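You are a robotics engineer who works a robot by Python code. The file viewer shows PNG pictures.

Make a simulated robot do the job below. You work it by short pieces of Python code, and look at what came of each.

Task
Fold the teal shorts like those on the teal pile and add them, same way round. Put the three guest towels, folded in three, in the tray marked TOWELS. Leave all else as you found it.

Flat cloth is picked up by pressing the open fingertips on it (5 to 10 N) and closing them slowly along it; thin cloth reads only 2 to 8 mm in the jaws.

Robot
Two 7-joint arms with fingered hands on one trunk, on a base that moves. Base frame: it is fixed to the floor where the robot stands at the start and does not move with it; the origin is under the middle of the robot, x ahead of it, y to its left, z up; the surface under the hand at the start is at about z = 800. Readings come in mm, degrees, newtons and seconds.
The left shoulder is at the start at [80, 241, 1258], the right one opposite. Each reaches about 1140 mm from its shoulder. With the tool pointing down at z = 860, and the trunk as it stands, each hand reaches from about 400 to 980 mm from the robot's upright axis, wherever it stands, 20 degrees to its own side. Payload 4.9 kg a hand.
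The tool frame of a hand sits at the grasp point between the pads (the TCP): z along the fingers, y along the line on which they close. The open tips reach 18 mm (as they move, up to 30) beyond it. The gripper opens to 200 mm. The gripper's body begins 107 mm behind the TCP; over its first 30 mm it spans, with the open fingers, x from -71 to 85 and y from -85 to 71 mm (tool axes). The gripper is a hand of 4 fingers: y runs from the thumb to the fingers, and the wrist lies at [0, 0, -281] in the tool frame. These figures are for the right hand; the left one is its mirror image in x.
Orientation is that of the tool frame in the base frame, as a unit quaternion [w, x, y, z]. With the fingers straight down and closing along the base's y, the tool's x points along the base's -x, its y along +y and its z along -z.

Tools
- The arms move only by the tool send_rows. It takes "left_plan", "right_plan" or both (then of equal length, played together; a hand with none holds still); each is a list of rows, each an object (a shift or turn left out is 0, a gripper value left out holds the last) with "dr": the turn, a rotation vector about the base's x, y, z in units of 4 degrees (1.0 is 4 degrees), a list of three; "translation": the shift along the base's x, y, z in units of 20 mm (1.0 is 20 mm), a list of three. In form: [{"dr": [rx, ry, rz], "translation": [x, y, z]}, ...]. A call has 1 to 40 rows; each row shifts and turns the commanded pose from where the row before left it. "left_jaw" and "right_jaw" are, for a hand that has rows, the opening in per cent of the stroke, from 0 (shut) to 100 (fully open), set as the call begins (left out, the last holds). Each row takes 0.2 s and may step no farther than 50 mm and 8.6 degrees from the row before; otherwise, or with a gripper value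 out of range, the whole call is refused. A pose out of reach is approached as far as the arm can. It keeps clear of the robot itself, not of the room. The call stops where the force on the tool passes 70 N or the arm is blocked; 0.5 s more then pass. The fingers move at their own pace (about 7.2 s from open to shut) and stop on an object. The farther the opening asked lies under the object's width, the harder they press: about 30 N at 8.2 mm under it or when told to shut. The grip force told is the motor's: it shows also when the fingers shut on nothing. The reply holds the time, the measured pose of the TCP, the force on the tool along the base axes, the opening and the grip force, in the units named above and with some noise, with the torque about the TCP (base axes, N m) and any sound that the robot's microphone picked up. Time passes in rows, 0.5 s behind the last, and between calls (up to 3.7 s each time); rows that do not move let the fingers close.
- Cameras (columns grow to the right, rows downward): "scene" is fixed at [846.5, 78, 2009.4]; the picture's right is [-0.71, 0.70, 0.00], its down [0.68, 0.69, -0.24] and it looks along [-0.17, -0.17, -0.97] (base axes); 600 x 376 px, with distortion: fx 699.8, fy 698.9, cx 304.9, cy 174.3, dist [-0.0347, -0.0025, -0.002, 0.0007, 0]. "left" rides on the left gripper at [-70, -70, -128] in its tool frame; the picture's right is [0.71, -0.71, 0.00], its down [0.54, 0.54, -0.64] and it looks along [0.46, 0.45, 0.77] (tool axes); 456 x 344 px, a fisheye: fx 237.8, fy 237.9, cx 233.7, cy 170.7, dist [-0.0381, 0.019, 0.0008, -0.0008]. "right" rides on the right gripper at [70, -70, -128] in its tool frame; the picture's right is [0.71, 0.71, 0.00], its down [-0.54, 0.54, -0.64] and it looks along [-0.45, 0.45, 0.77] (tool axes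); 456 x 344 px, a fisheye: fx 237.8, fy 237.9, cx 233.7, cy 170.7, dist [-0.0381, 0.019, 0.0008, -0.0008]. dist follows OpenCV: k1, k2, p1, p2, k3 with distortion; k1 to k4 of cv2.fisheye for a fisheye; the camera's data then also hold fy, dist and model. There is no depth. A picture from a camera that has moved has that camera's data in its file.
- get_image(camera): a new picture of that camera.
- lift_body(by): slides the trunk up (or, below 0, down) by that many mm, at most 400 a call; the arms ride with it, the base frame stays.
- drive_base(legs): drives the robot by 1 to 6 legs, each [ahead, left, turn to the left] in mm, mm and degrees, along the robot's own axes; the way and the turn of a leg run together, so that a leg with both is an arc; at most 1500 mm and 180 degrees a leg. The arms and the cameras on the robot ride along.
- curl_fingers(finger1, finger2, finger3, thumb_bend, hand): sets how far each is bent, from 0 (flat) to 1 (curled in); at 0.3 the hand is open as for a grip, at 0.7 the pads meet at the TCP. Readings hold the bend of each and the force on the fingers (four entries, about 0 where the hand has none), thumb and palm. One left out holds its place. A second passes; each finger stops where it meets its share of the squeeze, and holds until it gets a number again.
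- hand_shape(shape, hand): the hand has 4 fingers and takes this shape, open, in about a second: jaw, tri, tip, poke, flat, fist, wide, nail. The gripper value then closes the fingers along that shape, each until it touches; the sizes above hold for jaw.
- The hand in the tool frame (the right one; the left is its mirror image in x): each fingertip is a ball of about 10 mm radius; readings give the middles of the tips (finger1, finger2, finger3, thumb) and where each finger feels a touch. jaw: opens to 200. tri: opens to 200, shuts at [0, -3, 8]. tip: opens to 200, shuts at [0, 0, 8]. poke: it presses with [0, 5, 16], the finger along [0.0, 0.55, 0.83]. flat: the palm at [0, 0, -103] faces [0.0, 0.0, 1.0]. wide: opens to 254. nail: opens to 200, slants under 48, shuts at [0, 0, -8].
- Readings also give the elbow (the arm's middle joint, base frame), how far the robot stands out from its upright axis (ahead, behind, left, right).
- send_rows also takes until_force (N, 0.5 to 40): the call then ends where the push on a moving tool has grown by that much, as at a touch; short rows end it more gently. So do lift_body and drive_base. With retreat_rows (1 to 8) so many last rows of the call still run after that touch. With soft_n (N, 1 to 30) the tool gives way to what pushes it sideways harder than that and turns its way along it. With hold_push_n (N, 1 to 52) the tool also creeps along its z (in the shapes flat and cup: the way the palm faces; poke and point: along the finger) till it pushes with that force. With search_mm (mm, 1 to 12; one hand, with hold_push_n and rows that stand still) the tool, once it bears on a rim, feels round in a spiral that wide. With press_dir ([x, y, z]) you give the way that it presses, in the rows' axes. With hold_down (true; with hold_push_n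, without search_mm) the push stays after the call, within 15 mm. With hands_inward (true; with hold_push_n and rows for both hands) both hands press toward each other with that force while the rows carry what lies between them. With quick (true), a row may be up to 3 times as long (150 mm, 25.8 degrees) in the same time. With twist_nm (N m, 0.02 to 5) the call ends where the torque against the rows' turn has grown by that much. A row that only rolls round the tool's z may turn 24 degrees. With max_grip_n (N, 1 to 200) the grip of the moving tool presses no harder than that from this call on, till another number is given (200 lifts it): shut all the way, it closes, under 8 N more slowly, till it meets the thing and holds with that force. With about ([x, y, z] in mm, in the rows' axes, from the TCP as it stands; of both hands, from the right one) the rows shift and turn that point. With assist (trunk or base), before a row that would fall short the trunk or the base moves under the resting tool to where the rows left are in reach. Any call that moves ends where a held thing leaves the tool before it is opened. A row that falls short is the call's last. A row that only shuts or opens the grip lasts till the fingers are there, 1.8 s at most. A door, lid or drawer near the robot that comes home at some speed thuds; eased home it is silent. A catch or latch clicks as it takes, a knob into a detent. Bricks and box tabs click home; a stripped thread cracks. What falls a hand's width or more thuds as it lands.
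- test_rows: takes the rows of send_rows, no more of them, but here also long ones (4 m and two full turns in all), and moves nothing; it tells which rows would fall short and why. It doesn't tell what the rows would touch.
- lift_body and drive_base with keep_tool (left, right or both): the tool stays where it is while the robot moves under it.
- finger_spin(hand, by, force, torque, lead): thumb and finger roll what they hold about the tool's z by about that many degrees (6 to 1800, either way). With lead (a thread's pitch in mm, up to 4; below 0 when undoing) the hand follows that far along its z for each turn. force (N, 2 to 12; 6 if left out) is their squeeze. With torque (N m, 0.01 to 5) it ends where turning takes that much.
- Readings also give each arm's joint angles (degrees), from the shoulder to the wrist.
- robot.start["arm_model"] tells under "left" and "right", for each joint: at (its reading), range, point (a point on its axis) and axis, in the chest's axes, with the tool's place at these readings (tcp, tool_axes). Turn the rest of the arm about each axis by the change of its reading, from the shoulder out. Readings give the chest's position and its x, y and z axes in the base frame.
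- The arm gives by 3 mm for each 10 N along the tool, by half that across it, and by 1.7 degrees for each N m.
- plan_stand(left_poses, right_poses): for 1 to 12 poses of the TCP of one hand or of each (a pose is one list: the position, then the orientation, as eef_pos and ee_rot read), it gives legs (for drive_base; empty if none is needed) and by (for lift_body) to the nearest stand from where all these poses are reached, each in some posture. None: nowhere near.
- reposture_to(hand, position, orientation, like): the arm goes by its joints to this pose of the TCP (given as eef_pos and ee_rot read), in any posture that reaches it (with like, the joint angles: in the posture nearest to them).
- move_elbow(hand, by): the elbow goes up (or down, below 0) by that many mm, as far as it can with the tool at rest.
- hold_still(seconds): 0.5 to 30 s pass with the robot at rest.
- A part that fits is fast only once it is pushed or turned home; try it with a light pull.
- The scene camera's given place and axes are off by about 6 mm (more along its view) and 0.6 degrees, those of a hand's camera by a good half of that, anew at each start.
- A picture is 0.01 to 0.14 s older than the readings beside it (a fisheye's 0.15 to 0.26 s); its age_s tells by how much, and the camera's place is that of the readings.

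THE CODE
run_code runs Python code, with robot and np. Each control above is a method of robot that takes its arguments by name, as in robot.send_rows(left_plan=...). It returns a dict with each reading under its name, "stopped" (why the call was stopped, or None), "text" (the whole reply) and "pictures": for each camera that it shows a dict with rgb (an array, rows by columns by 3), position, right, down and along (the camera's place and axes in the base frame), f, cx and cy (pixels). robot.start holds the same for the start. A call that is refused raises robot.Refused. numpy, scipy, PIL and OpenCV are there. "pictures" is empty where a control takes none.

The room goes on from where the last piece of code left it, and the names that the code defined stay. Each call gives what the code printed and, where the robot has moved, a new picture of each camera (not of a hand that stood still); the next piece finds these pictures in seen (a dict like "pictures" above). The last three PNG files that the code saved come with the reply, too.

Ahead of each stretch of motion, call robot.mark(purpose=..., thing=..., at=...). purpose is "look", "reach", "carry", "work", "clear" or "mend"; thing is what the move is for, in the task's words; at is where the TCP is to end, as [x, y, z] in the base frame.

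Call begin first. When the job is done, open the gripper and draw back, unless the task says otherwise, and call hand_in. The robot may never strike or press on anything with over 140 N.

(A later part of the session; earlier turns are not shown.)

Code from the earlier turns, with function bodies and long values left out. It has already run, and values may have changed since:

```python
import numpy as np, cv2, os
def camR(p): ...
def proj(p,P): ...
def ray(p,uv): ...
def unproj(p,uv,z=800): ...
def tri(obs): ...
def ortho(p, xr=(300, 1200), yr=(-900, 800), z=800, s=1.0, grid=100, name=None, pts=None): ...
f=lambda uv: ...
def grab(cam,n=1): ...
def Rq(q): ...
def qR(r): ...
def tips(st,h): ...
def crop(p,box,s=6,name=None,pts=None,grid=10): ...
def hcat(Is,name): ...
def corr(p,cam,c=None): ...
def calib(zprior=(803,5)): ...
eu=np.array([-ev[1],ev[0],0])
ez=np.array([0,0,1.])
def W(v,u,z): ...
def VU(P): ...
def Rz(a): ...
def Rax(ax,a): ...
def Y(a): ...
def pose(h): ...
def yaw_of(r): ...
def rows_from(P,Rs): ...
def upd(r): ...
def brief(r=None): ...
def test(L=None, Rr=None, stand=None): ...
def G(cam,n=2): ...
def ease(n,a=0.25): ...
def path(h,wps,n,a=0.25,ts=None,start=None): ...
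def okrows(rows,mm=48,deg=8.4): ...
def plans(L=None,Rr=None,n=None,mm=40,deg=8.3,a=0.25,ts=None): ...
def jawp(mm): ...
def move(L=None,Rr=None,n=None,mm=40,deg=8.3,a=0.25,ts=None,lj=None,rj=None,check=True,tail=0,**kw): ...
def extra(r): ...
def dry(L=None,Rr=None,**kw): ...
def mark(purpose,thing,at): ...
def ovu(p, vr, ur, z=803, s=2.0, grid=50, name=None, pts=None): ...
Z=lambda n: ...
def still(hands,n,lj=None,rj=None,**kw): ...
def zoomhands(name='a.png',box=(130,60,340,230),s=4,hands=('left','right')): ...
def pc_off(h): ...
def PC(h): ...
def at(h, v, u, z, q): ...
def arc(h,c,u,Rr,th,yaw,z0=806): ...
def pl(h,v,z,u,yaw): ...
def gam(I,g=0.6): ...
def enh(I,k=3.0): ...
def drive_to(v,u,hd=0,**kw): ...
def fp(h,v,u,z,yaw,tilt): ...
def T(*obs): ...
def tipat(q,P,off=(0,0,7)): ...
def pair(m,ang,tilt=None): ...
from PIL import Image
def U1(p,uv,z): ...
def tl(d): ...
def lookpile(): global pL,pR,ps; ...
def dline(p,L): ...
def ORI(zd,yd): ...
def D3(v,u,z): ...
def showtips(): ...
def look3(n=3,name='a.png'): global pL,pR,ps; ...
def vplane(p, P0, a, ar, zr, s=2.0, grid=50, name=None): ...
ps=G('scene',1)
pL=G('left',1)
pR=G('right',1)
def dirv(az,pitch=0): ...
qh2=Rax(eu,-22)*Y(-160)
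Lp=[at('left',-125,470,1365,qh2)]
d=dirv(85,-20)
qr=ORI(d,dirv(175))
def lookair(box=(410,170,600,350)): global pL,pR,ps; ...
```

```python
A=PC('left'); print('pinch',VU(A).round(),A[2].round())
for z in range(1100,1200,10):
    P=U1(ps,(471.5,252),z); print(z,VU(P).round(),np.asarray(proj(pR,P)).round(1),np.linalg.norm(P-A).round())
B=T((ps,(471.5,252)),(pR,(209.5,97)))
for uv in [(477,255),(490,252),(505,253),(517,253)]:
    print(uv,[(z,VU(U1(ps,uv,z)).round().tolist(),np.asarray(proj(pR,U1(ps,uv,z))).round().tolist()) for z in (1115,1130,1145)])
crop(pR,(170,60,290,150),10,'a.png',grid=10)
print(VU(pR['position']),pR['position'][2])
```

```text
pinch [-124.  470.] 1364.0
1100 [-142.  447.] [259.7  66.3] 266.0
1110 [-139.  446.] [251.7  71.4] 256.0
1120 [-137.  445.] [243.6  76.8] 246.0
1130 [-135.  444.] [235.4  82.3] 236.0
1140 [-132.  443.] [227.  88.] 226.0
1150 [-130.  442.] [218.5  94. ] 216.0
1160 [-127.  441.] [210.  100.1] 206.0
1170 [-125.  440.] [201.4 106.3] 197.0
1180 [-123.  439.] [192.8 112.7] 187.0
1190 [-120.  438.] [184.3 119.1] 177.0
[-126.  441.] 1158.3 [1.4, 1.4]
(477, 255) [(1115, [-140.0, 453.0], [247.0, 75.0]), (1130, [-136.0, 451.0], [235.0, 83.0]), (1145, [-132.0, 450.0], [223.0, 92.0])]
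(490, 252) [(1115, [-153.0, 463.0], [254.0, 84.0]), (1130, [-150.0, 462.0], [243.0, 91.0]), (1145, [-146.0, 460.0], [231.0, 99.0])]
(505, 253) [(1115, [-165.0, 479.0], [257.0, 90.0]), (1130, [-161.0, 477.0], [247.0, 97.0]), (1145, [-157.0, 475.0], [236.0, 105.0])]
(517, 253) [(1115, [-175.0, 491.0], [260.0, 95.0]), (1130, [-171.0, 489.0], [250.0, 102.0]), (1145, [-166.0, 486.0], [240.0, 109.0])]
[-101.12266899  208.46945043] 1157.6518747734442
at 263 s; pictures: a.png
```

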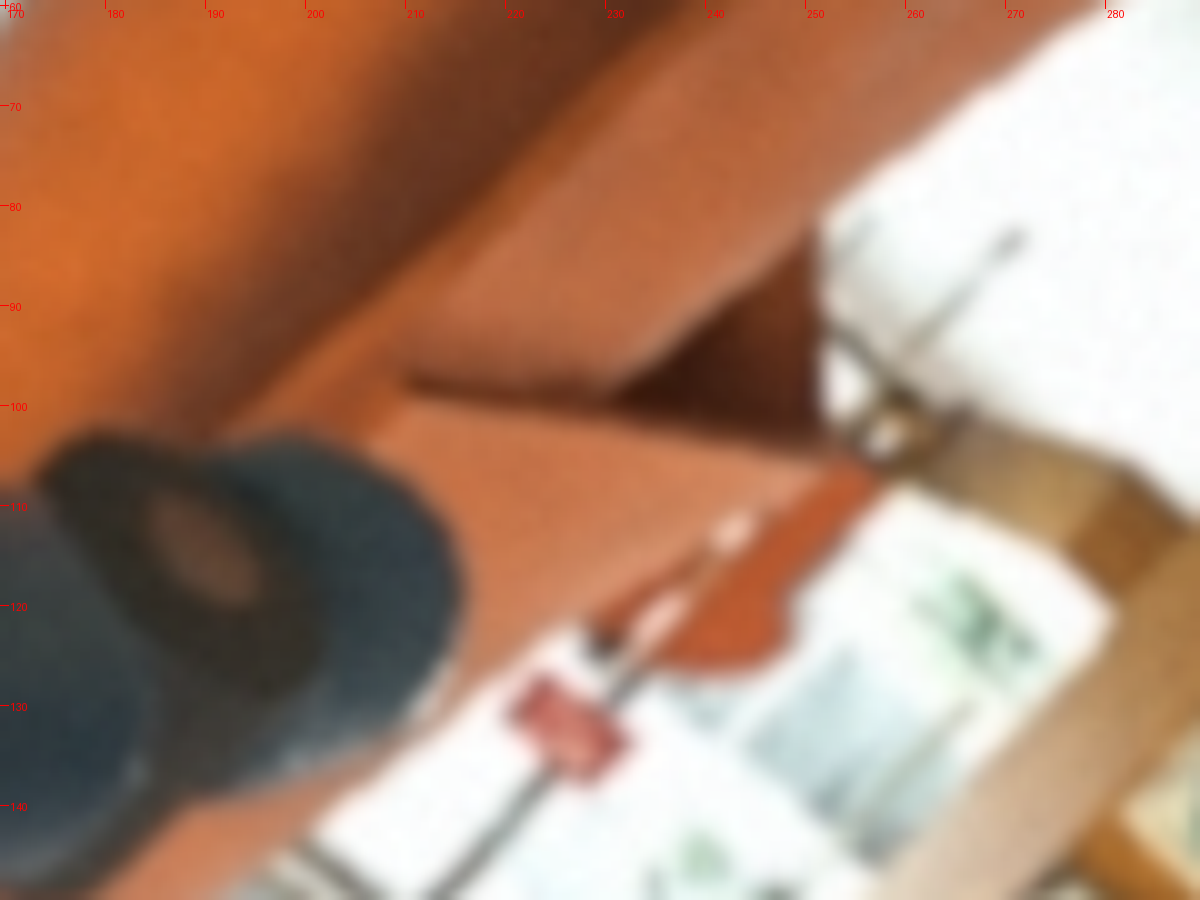

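```python
upd(robot.hold_still(seconds=2)); lookair()
```

```text
at 265 s; pictures: scene, a.png
```

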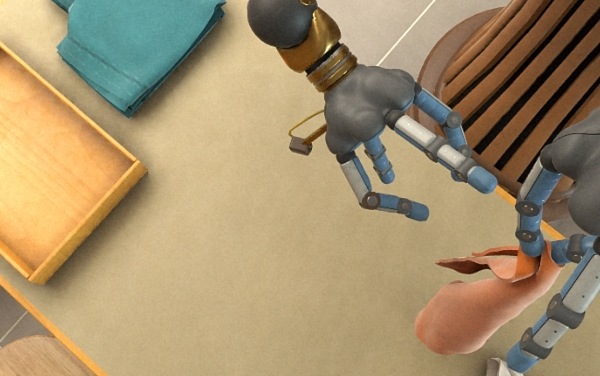

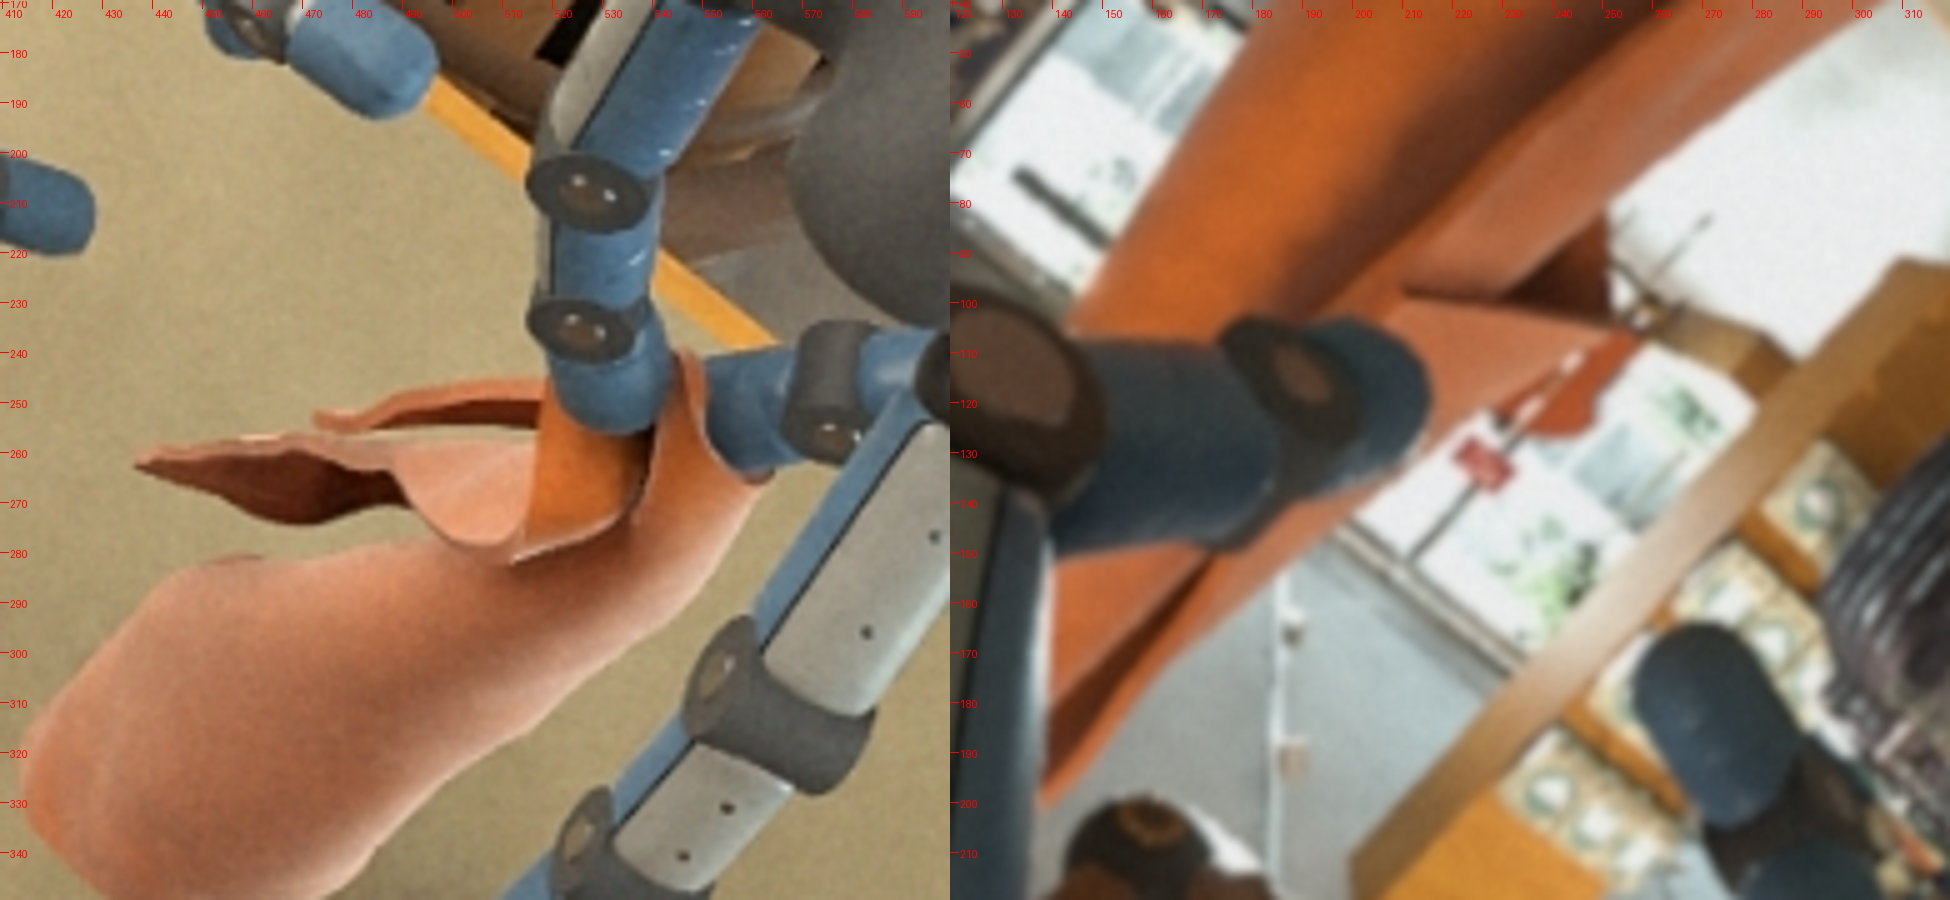

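```python
def lean(az,deg): return Rax(dirv(az+90),-deg)   # fingers lean toward azimuth az
print(lean(0,30).apply(-ez).round(2))
qh3=lean(-80,30)*Y(-140)
d=dirv(88,-6); qr=ORI(d,dirv(178))
mark('reach','orange guest towel',W(-135,450,1140))
r=move([at('left',-120,475,1370,qh3)],[(W(-140,440,1145)-95*d,qr)],mm=20,deg=3.5,tail=5)
lookair()
```

```text
[ 0.5   0.04 -0.87]
rows 20
t=269.9 stopped=None base=[33.9, 60.4, 4.9] chest=[42.9, 58.1, 1428.4]
 left: p=[ 640.8  181.7 1377.8] vu=[-122.  480.] yaw=-137.1 z=[ 0.13 -0.48 -0.87] F=[-1.5, -0.6, -1.5] open=0.0 grip=30.1 ff=[0.0, 0.0, 0.0, 0.0, 0.1, 0.0] J=[46.2, 87.4, -61.2, 114.3, 104.6, -87.5, 15.8]
 right: p=[ 630.7   46.4 1154.9] vu=[-144.  346.] yaw=93.2 z=[-0.05  0.99 -0.1 ] F=[-2.8, -0.6, 1.1] open=47.4 grip=0.0 ff=[0.0, 0.0, 0.0, 0.0, 0.0, 0.1] J=[72.2, 46.6, -91.0, 110.0, 122.7, -57.8, -161.1]
  > left joints allow a turn about the tool's z of: [190.0, -170.0]
  > right joints allow a turn about the tool's z of: [360.0, -20.0]
at 271 s; pictures: scene, right, left, a.png
```

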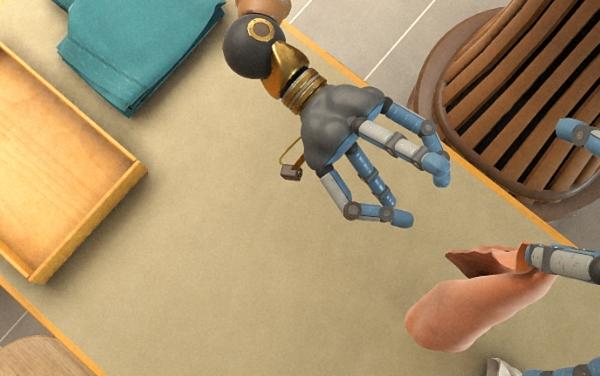

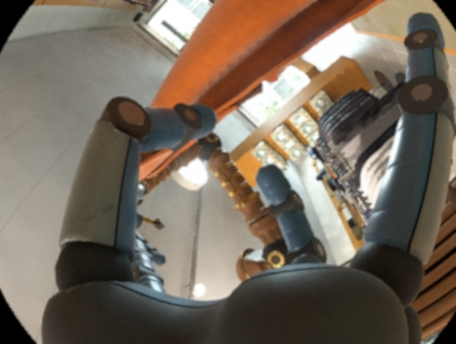

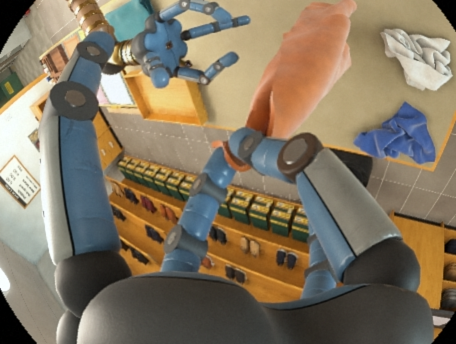

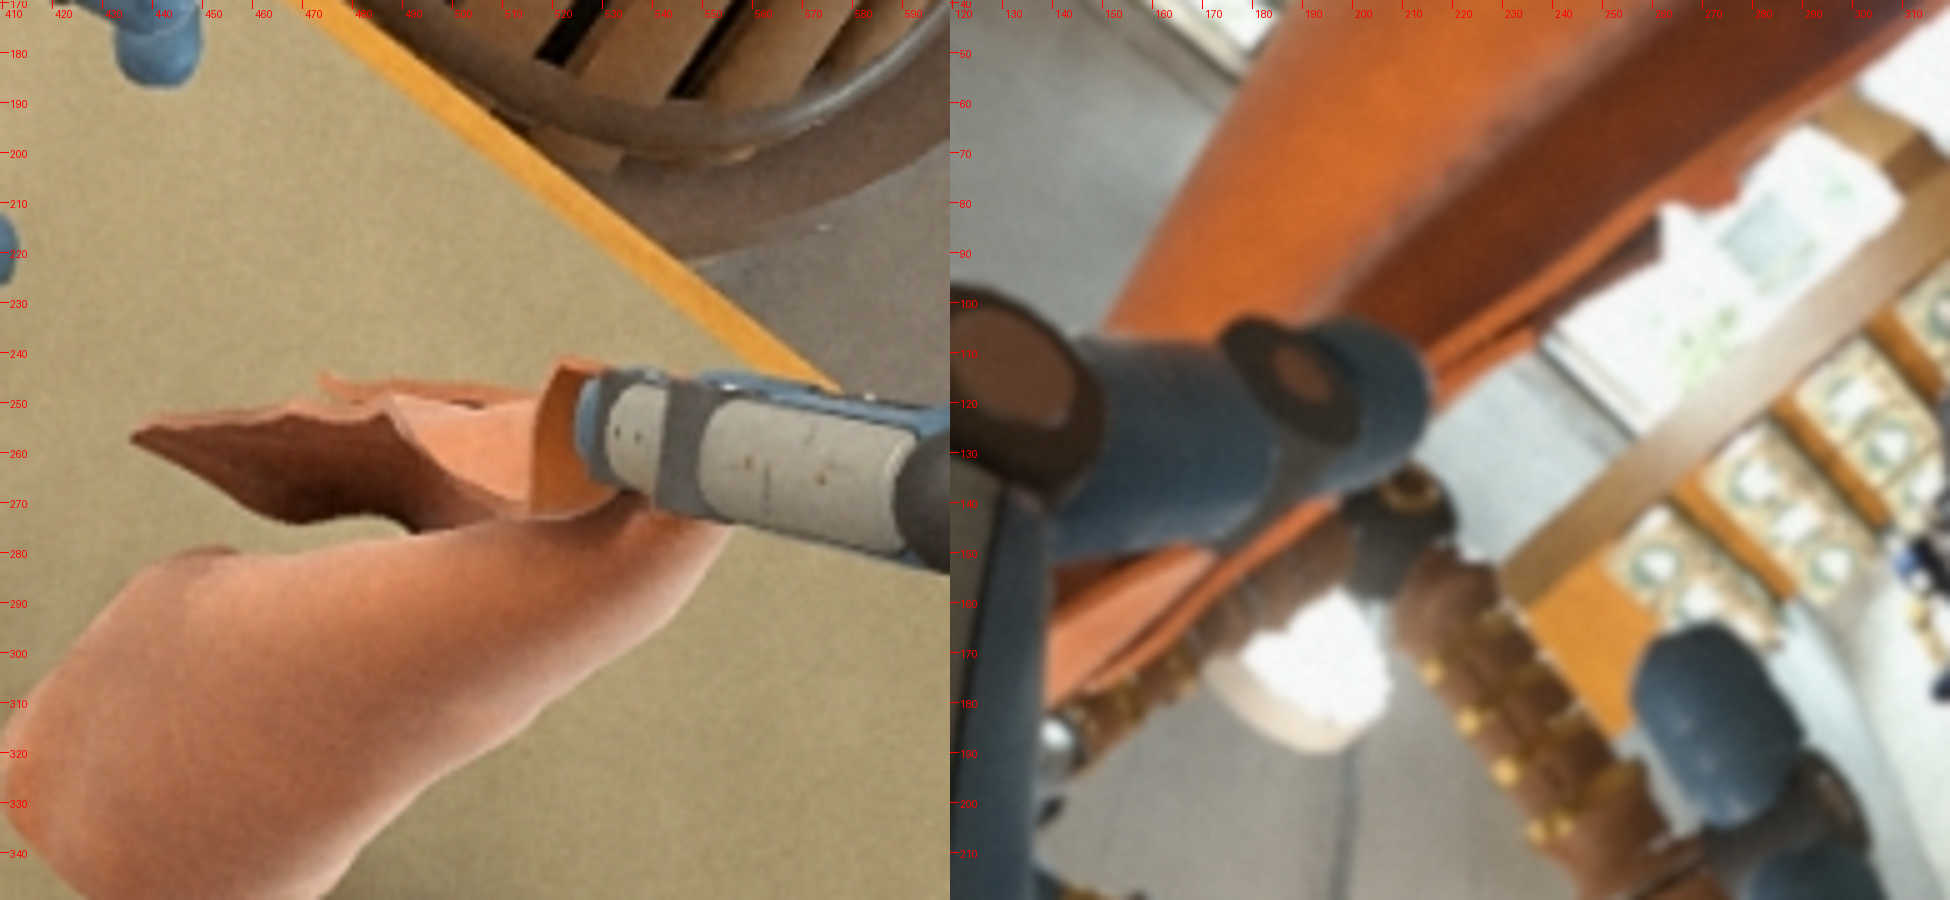

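```python
A=PC('left'); print('pinch',VU(A).round(),A[2].round())
ps=G('scene',2); pR=G('right',2); pL=G('left',2)
hcat([crop(ps,(450,225,530,285),12,grid=10),crop(pR,(200,70,280,130),12,grid=10)],'a.png')
for z in range(1110,1170,10):
    P=U1(ps,(474.5,244),z); print(z,VU(P).round(),np.asarray(proj(pR,P)).round(1),np.linalg.norm(P-A).round(),np.asarray(proj(pL,P)).round(1))
for uv in [(487,251),(480,254),(468,251),(455,252),(436,256)]:
    print(uv,[(z,VU(U1(ps,uv,z)).round().tolist(),np.asarray(proj(pR,U1(ps,uv,z))).round().tolist()) for z in (1060,1100,1140,1180,1220)])
crop(pL,(220,0,370,160),6,'b.png')
```

```text
pinch [-120.  474.] 1370.0
1110 [-150.  442.] [268.4  86.2] 264.0 [290.3  25.6]
1120 [-148.  441.] [259.7  91.2] 254.0 [288.1  28.5]
1130 [-145.  440.] [250.9  96.3] 244.0 [285.9  31.4]
1140 [-143.  439.] [242.1 101.5] 234.0 [283.5  34.6]
1150 [-140.  439.] [233.4 106.8] 224.0 [281.   37.8]
1160 [-138.  438.] [224.7 112.1] 214.0 [278.3  41.2]
(487, 251) [(1060, [-166.0, 466.0], [306.0, 63.0]), (1100, [-156.0, 461.0], [275.0, 80.0]), (1140, [-146.0, 457.0], [243.0, 99.0]), (1180, [-135.0, 452.0], [210.0, 119.0]), (1220, [-125.0, 448.0], [180.0, 139.0])]
(480, 254) [(1060, [-157.0, 461.0], [303.0, 57.0]), (1100, [-147.0, 457.0], [271.0, 75.0]), (1140, [-137.0, 452.0], [237.0, 94.0]), (1180, [-127.0, 448.0], [205.0, 115.0]), (1220, [-117.0, 444.0], [174.0, 136.0])]
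(468, 251) [(1060, [-149.0, 446.0], [303.0, 54.0]), (1100, [-140.0, 442.0], [269.0, 73.0]), (1140, [-130.0, 439.0], [234.0, 94.0]), (1180, [-121.0, 435.0], [199.0, 116.0]), (1220, [-111.0, 431.0], [168.0, 138.0])]
(455, 252) [(1060, [-137.0, 433.0], [299.0, 46.0]), (1100, [-128.0, 430.0], [263.0, 66.0]), (1140, [-119.0, 427.0], [225.0, 89.0]), (1180, [-110.0, 424.0], [190.0, 113.0]), (1220, [-101.0, 421.0], [158.0, 136.0])]
(436, 256) [(1060, [-116.0, 417.0], [289.0, 30.0]), (1100, [-108.0, 414.0], [249.0, 53.0]), (1140, [-100.0, 412.0], [209.0, 79.0]), (1180, [-92.0, 409.0], [172.0, 106.0]), (1220, [-83.0, 407.0], [140.0, 132.0])]
at 271 s; pictures: a.png, b.png
```

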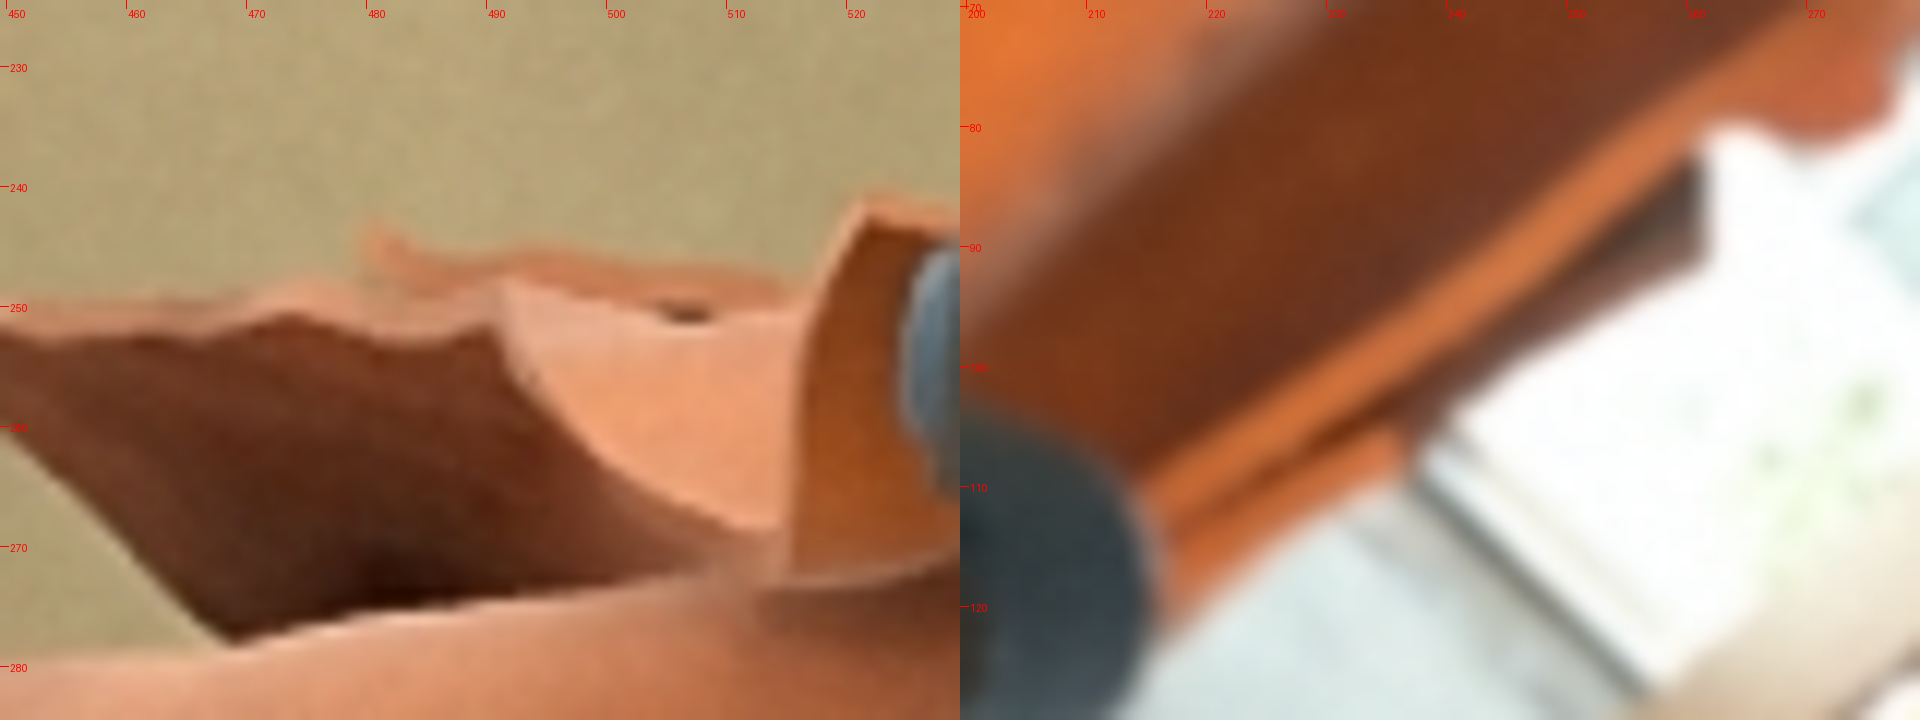

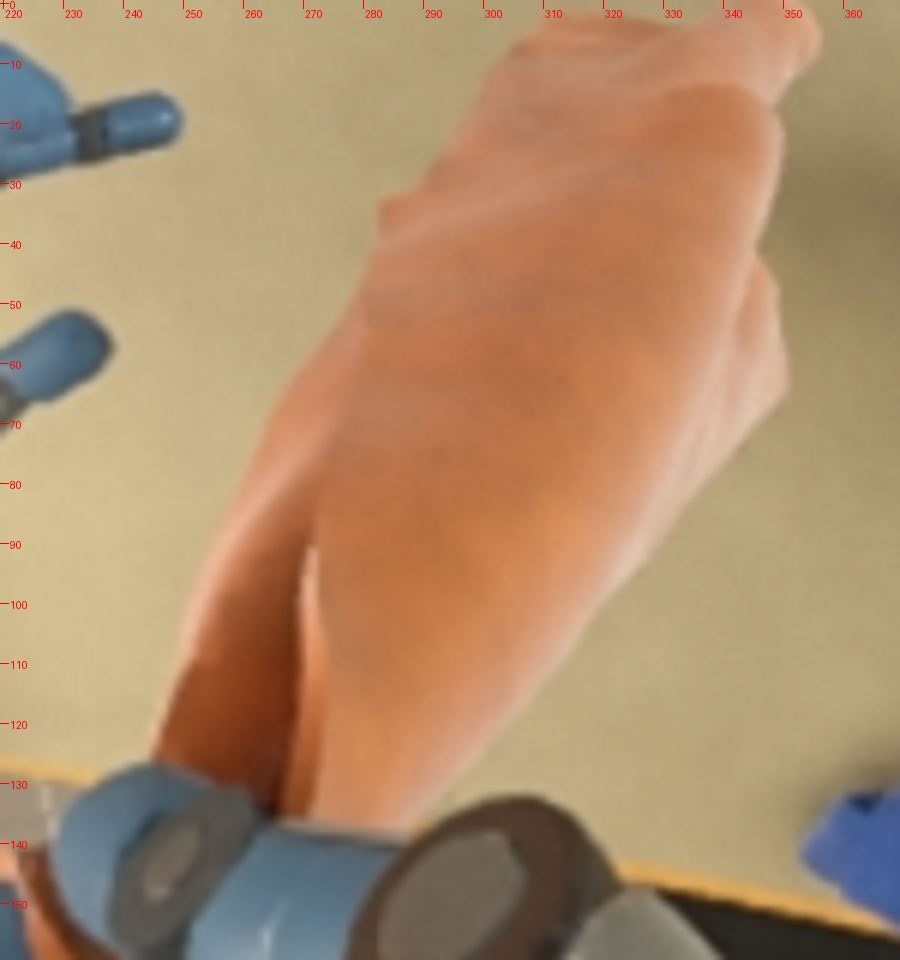

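```python
d=dirv(90,-3); qr=ORI(d,dirv(180))
def tcp_for(P,q): return (P-q.apply([0,0,8]),q)
Rp=[tcp_for(W(-186,400,1120),qr),tcp_for(W(-188,450,1114),qr),tcp_for(W(-178,463,1113),qr),tcp_for(W(-160,463,1116),qr)]
mark('reach','orange guest towel',W(-155,452,1158))
r=move(None,Rp,mm=12,tail=2)
showtips()
lookair((420,190,560,330))
```

```text
rows 20
t=275.1 stopped=None base=[33.9, 60.4, 4.9] chest=[42.9, 58.7, 1428.2]
 left: p=[ 640.8  182.4 1377.8] vu=[-122.  480.] yaw=-137.0 z=[ 0.13 -0.48 -0.86] F=[-2.2, -1.9, -1.8] open=0.0 grip=30.2 ff=[0.0, 0.0, 0.0, 0.0, 0.0, 0.0] J=[46.2, 87.4, -61.1, 114.3, 104.6, -87.5, 15.8]
 right: p=[ 605.7  154.3 1116.1] vu=[-159.  455.] yaw=95.0 z=[-0.09  0.99 -0.05] F=[-3.3, -0.9, 1.3] open=47.4 grip=0.1 ff=[0.0, 0.1, 0.0, 0.0, 0.1, 0.0] J=[64.2, 37.2, -91.8, 108.0, 114.5, -54.1, -161.2]
  > right joints allow a turn about the tool's z of: [360.0, -10.0]
left [([-218.0, 418.0], 1396), ([-114.0, 469.0], 1373), ([-26.0, 536.0], 1350), ([-125.0, 481.0], 1367)]
right [([-159.0, 434.0], 971), ([-192.0, 463.0], 1116), ([-158.0, 450.0], 1263), ([-125.0, 464.0], 1115)]
at 277 s; pictures: scene, right, a.png
```

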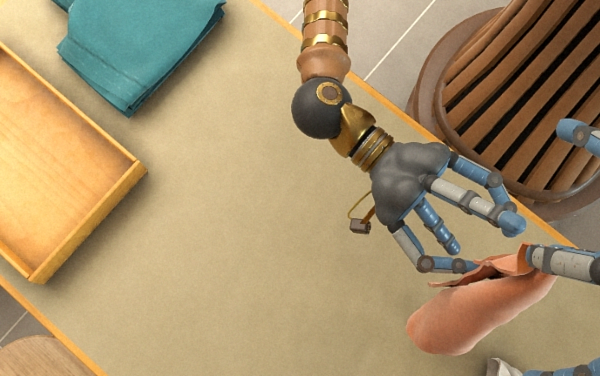

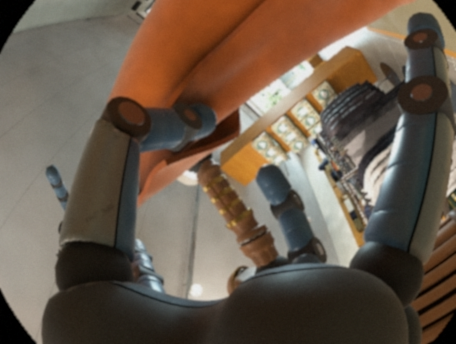

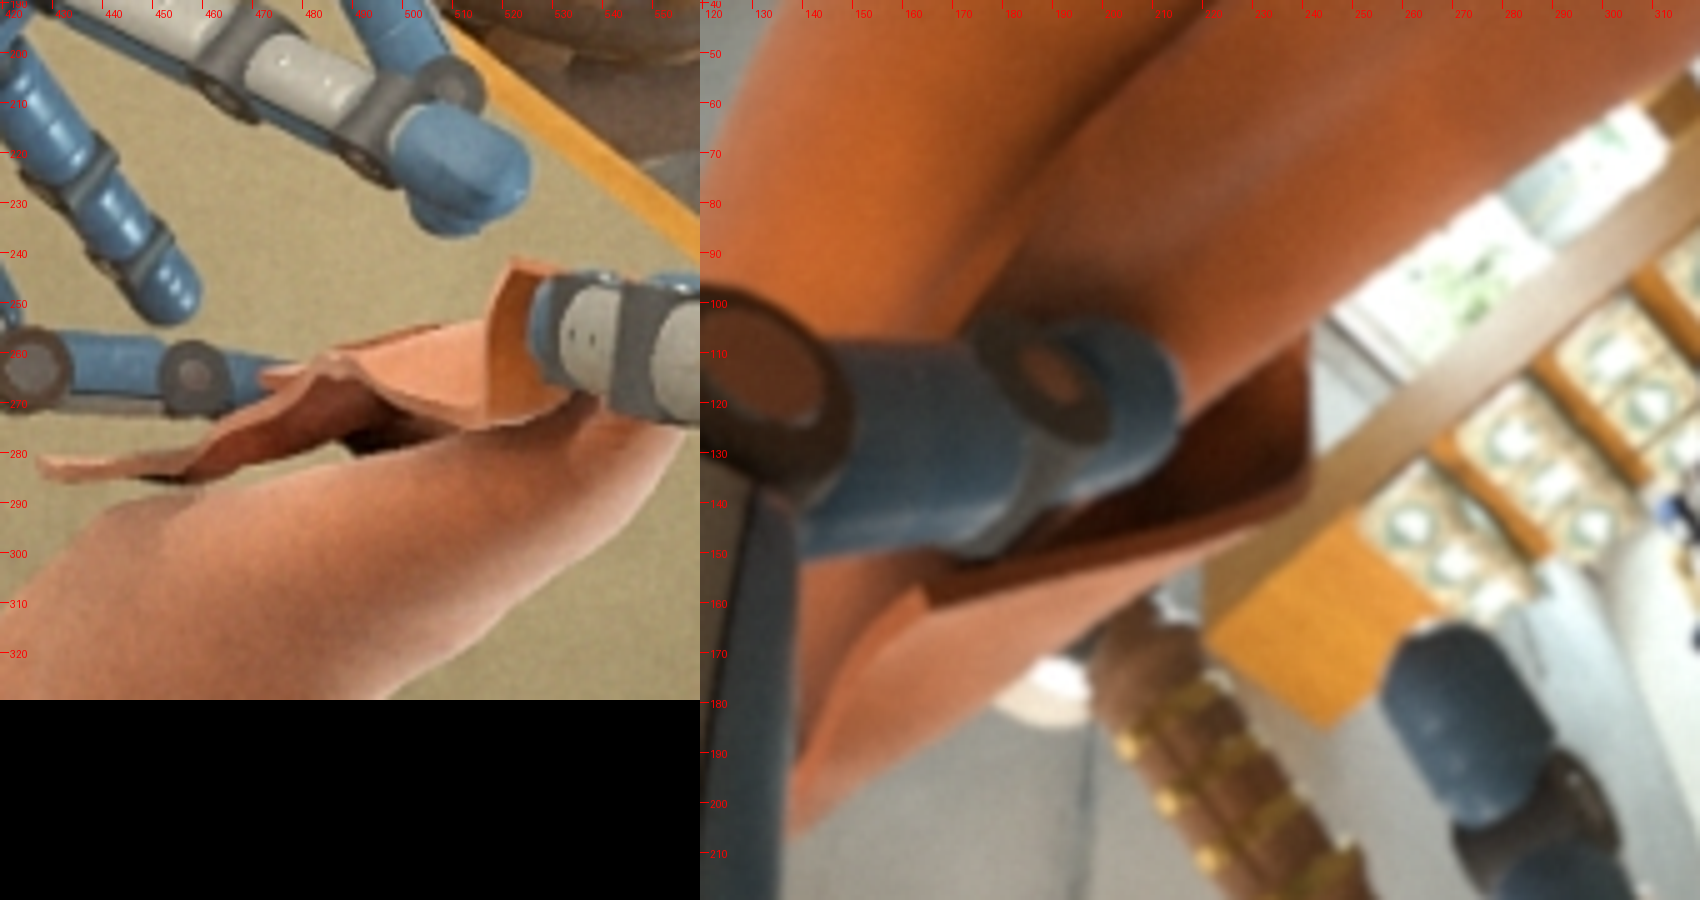

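```python
ps=G('scene',1); pR=G('right',1); pL=G('left',1)
hcat([crop(ps,(450,235,530,300),11,grid=10),crop(pR,(130,90,260,220),6,grid=10)],'a.png')
B=T((ps,(472,265.5)),(pR,(164,157)))
print(np.asarray(proj(pL,B)))
for uv in [(482,262),(492,257),(505,254)]:
    print(uv,[(z,VU(U1(ps,uv,z)).round().tolist(),np.asarray(proj(pR,U1(ps,uv,z))).round().tolist()) for z in (1120,1135,1150,1200)])
for uv in [(487,264),(478,266),(470,272),(460,278)]:
    print('D',uv,[(z,VU(U1(ps,uv,z)).round().tolist(),np.asarray(proj(pR,U1(ps,uv,z))).round().tolist()) for z in (1100,1135,1170,1200)])
crop(pL,(180,0,370,160),6,'b.png')
```

```text
[-119.  452.] 1145.9 [1.0, 1.0]
[292.24488965  50.85266035]
(482, 262) [(1120, [-135.0, 463.0], [208.0, 138.0]), (1135, [-132.0, 461.0], [190.0, 150.0]), (1150, [-128.0, 459.0], [173.0, 161.0]), (1200, [-116.0, 453.0], [125.0, 195.0])]
(492, 257) [(1120, [-149.0, 469.0], [223.0, 145.0]), (1135, [-145.0, 467.0], [205.0, 156.0]), (1150, [-141.0, 465.0], [188.0, 166.0]), (1200, [-128.0, 459.0], [139.0, 198.0])]
(505, 254) [(1120, [-162.0, 479.0], [236.0, 148.0]), (1135, [-158.0, 477.0], [219.0, 158.0]), (1150, [-154.0, 475.0], [202.0, 168.0]), (1200, [-141.0, 468.0], [154.0, 198.0])]
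D (487, 264) [(1100, [-142.0, 472.0], [236.0, 119.0]), (1135, [-134.0, 467.0], [193.0, 147.0]), (1170, [-125.0, 463.0], [156.0, 172.0]), (1200, [-118.0, 459.0], [129.0, 191.0])]
D (478, 266) [(1100, [-133.0, 464.0], [226.0, 114.0]), (1135, [-125.0, 460.0], [181.0, 144.0]), (1170, [-117.0, 456.0], [144.0, 171.0]), (1200, [-110.0, 453.0], [118.0, 191.0])]
D (470, 272) [(1100, [-120.0, 461.0], [210.0, 103.0]), (1135, [-112.0, 457.0], [166.0, 136.0]), (1170, [-105.0, 453.0], [130.0, 165.0]), (1200, [-98.0, 450.0], [105.0, 186.0])]
D (460, 278) [(1100, [-105.0, 456.0], [191.0, 91.0]), (1135, [-98.0, 452.0], [147.0, 127.0]), (1170, [-91.0, 448.0], [112.0, 158.0]), (1200, [-85.0, 445.0], [90.0, 181.0])]
at 277 s; pictures: a.png, b.png
```

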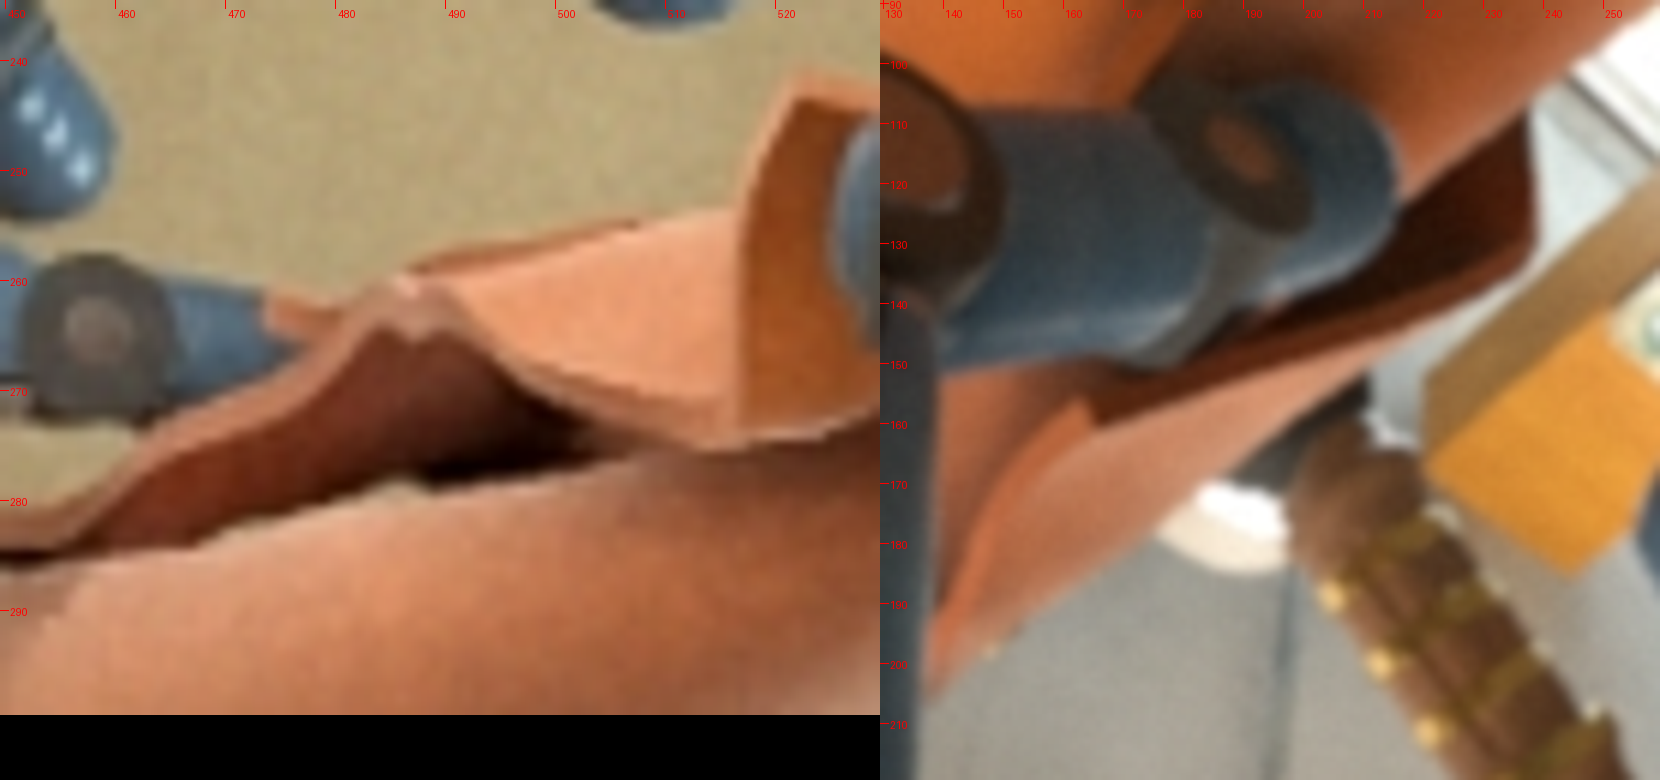

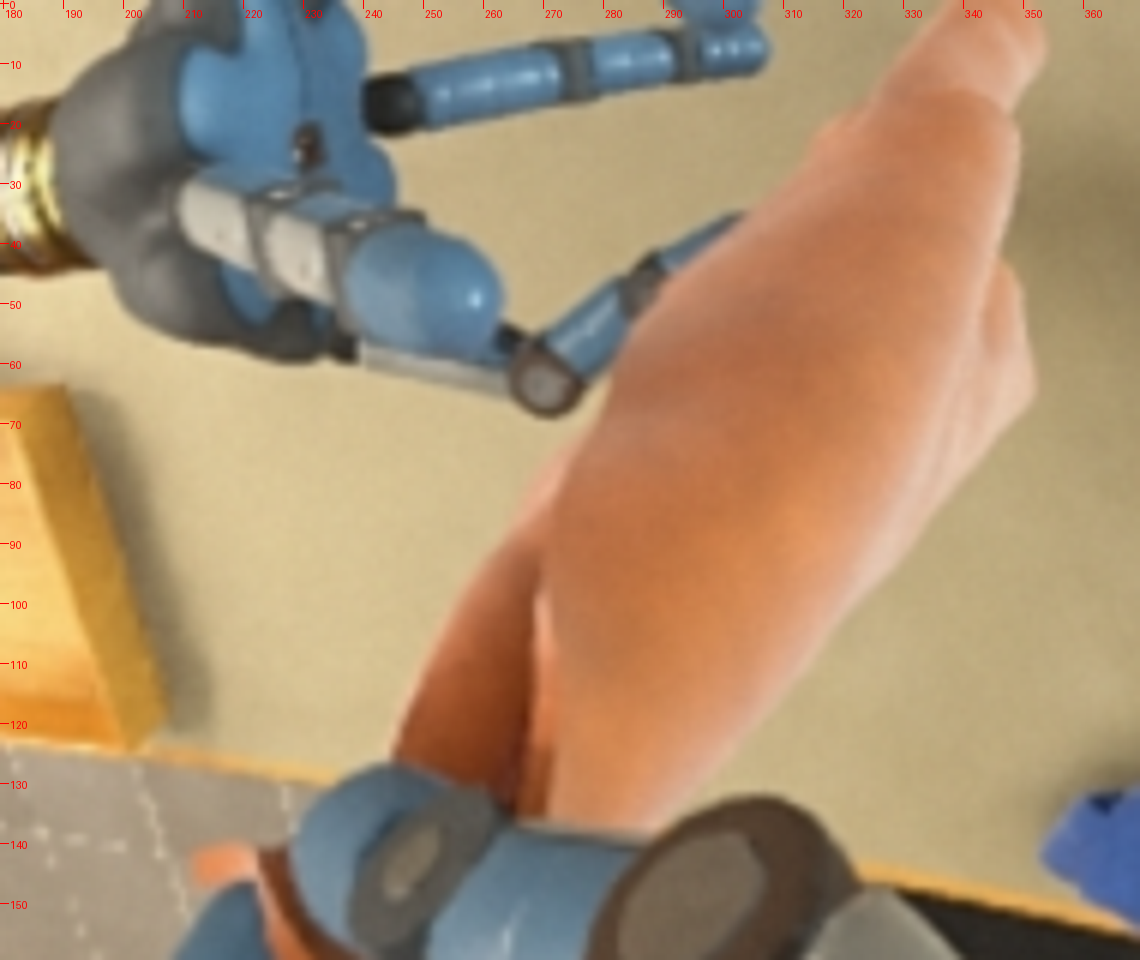

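```python
Rp=[tcp_for(W(-144,470,1119),qr),tcp_for(W(-139,472,1135),qr),tcp_for(W(-139,472,1158),qr)]
r=move(None,Rp,mm=8,tail=2)
showtips()
ps=G('scene',1); pR=G('right',1); pL=G('left',1)
hcat([crop(ps,(430,225,540,315),8,grid=10),crop(pR,(130,80,300,220),6,grid=10)],'a.png')
```

```text
rows 12
t=279.6 stopped=None base=[33.9, 60.4, 4.9] chest=[43.1, 58.7, 1428.7]
 left: p=[ 640.8  182.4 1377.8] vu=[-122.  480.] yaw=-137.0 z=[ 0.13 -0.48 -0.86] F=[-2.1, -2.0, -1.4] open=0.0 grip=30.5 ff=[0.0, 0.1, 0.0, 0.0, 0.0, 0.0] J=[46.2, 87.4, -61.2, 114.4, 104.6, -87.5, 15.9]
 right: p=[ 624.4  164.9 1158.7] vu=[-139.  464.] yaw=95.4 z=[-0.09  0.99 -0.05] F=[-2.7, -1.6, 0.3] open=47.4 grip=0.1 ff=[0.1, 0.0, 0.0, 0.0, 0.0, 0.1] J=[58.3, 40.8, -86.5, 108.1, 116.2, -52.3, -157.8]
  > right joints allow a turn about the tool's z of: [360.0, -20.0]
left [([-218.0, 418.0], 1396), ([-114.0, 469.0], 1373), ([-26.0, 536.0], 1350), ([-125.0, 481.0], 1367)]
right [([-139.0, 444.0], 1014), ([-173.0, 472.0], 1159), ([-139.0, 458.0], 1305), ([-106.0, 473.0], 1158)]
at 281 s; pictures: scene, right, a.png
```

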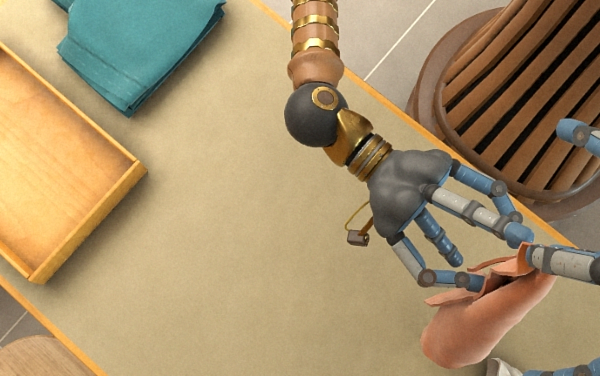

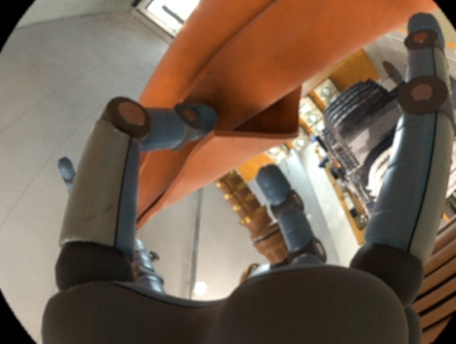

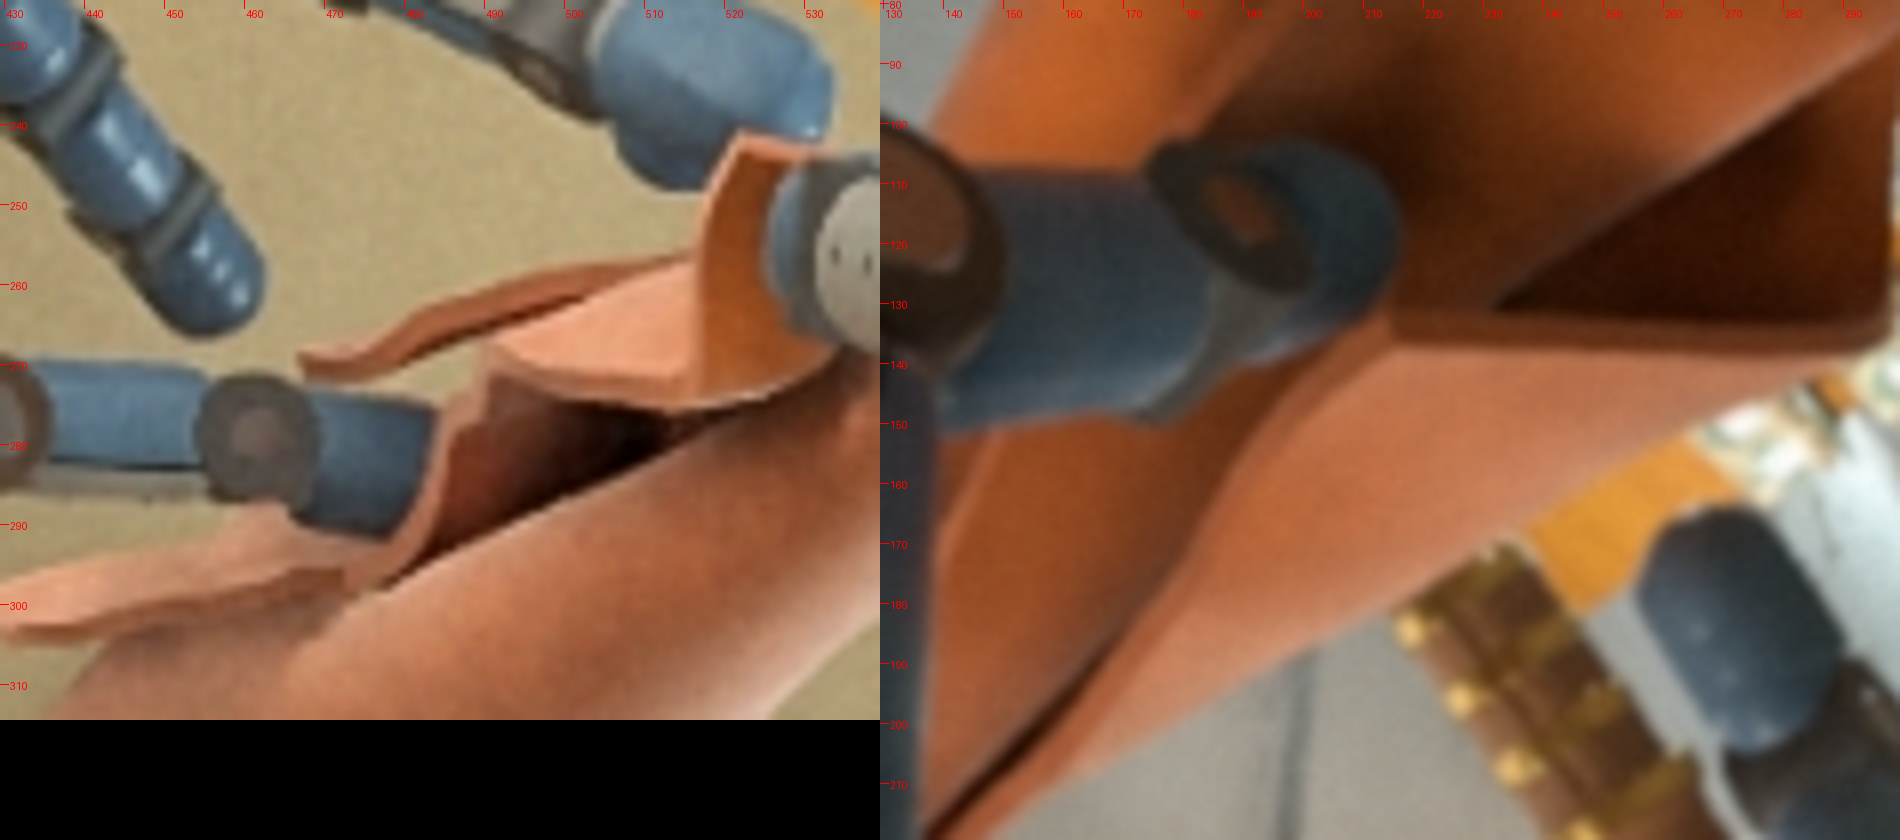

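```python
B=T((ps,(467,269)),(pR,(213.5,133)))
r=move(None,[tcp_for(W(-134,466,1153),qr)],n=4,rj=0,tail=7)
showtips()
ps=G('scene',1); pR=G('right',1); pL=G('left',1)
hcat([crop(ps,(430,225,540,315),8,grid=10),crop(pR,(130,80,300,220),6,grid=10)],'a.png')
```

```text
[-109.  451.] 1148.6 [0.6, 0.6]
rows 11
t=283.3 stopped=None base=[33.9, 60.4, 4.9] chest=[43.1, 58.7, 1428.7]
 left: p=[ 640.8  182.3 1377.8] vu=[-122.  480.] yaw=-137.0 z=[ 0.13 -0.48 -0.86] F=[-2.0, -2.2, -1.5] open=0.0 grip=30.0 ff=[0.0, 0.0, 0.1, 0.0, 0.0, 0.0] J=[46.2, 87.3, -61.2, 114.4, 104.6, -87.5, 15.9]
 right: p=[ 631.   158.8 1153.4] vu=[-133.  458.] yaw=95.0 z=[-0.09  0.99 -0.06] F=[-3.8, -1.6, 1.4] open=0.0 grip=30.0 ff=[0.0, 0.1, 0.0, 0.0, 0.1, 0.0] J=[58.6, 40.6, -86.2, 107.3, 116.1, -53.0, -158.5]
  > right joints allow a turn about the tool's z of: [360.0, -20.0]
left [([-218.0, 418.0], 1396), ([-114.0, 469.0], 1373), ([-26.0, 536.0], 1350), ([-125.0, 481.0], 1367)]
right [([-132.0, 448.0], 1020), ([-140.0, 470.0], 1152), ([-135.0, 463.0], 1283), ([-123.0, 468.0], 1152)]
at 285 s; pictures: scene, right, a.png
```

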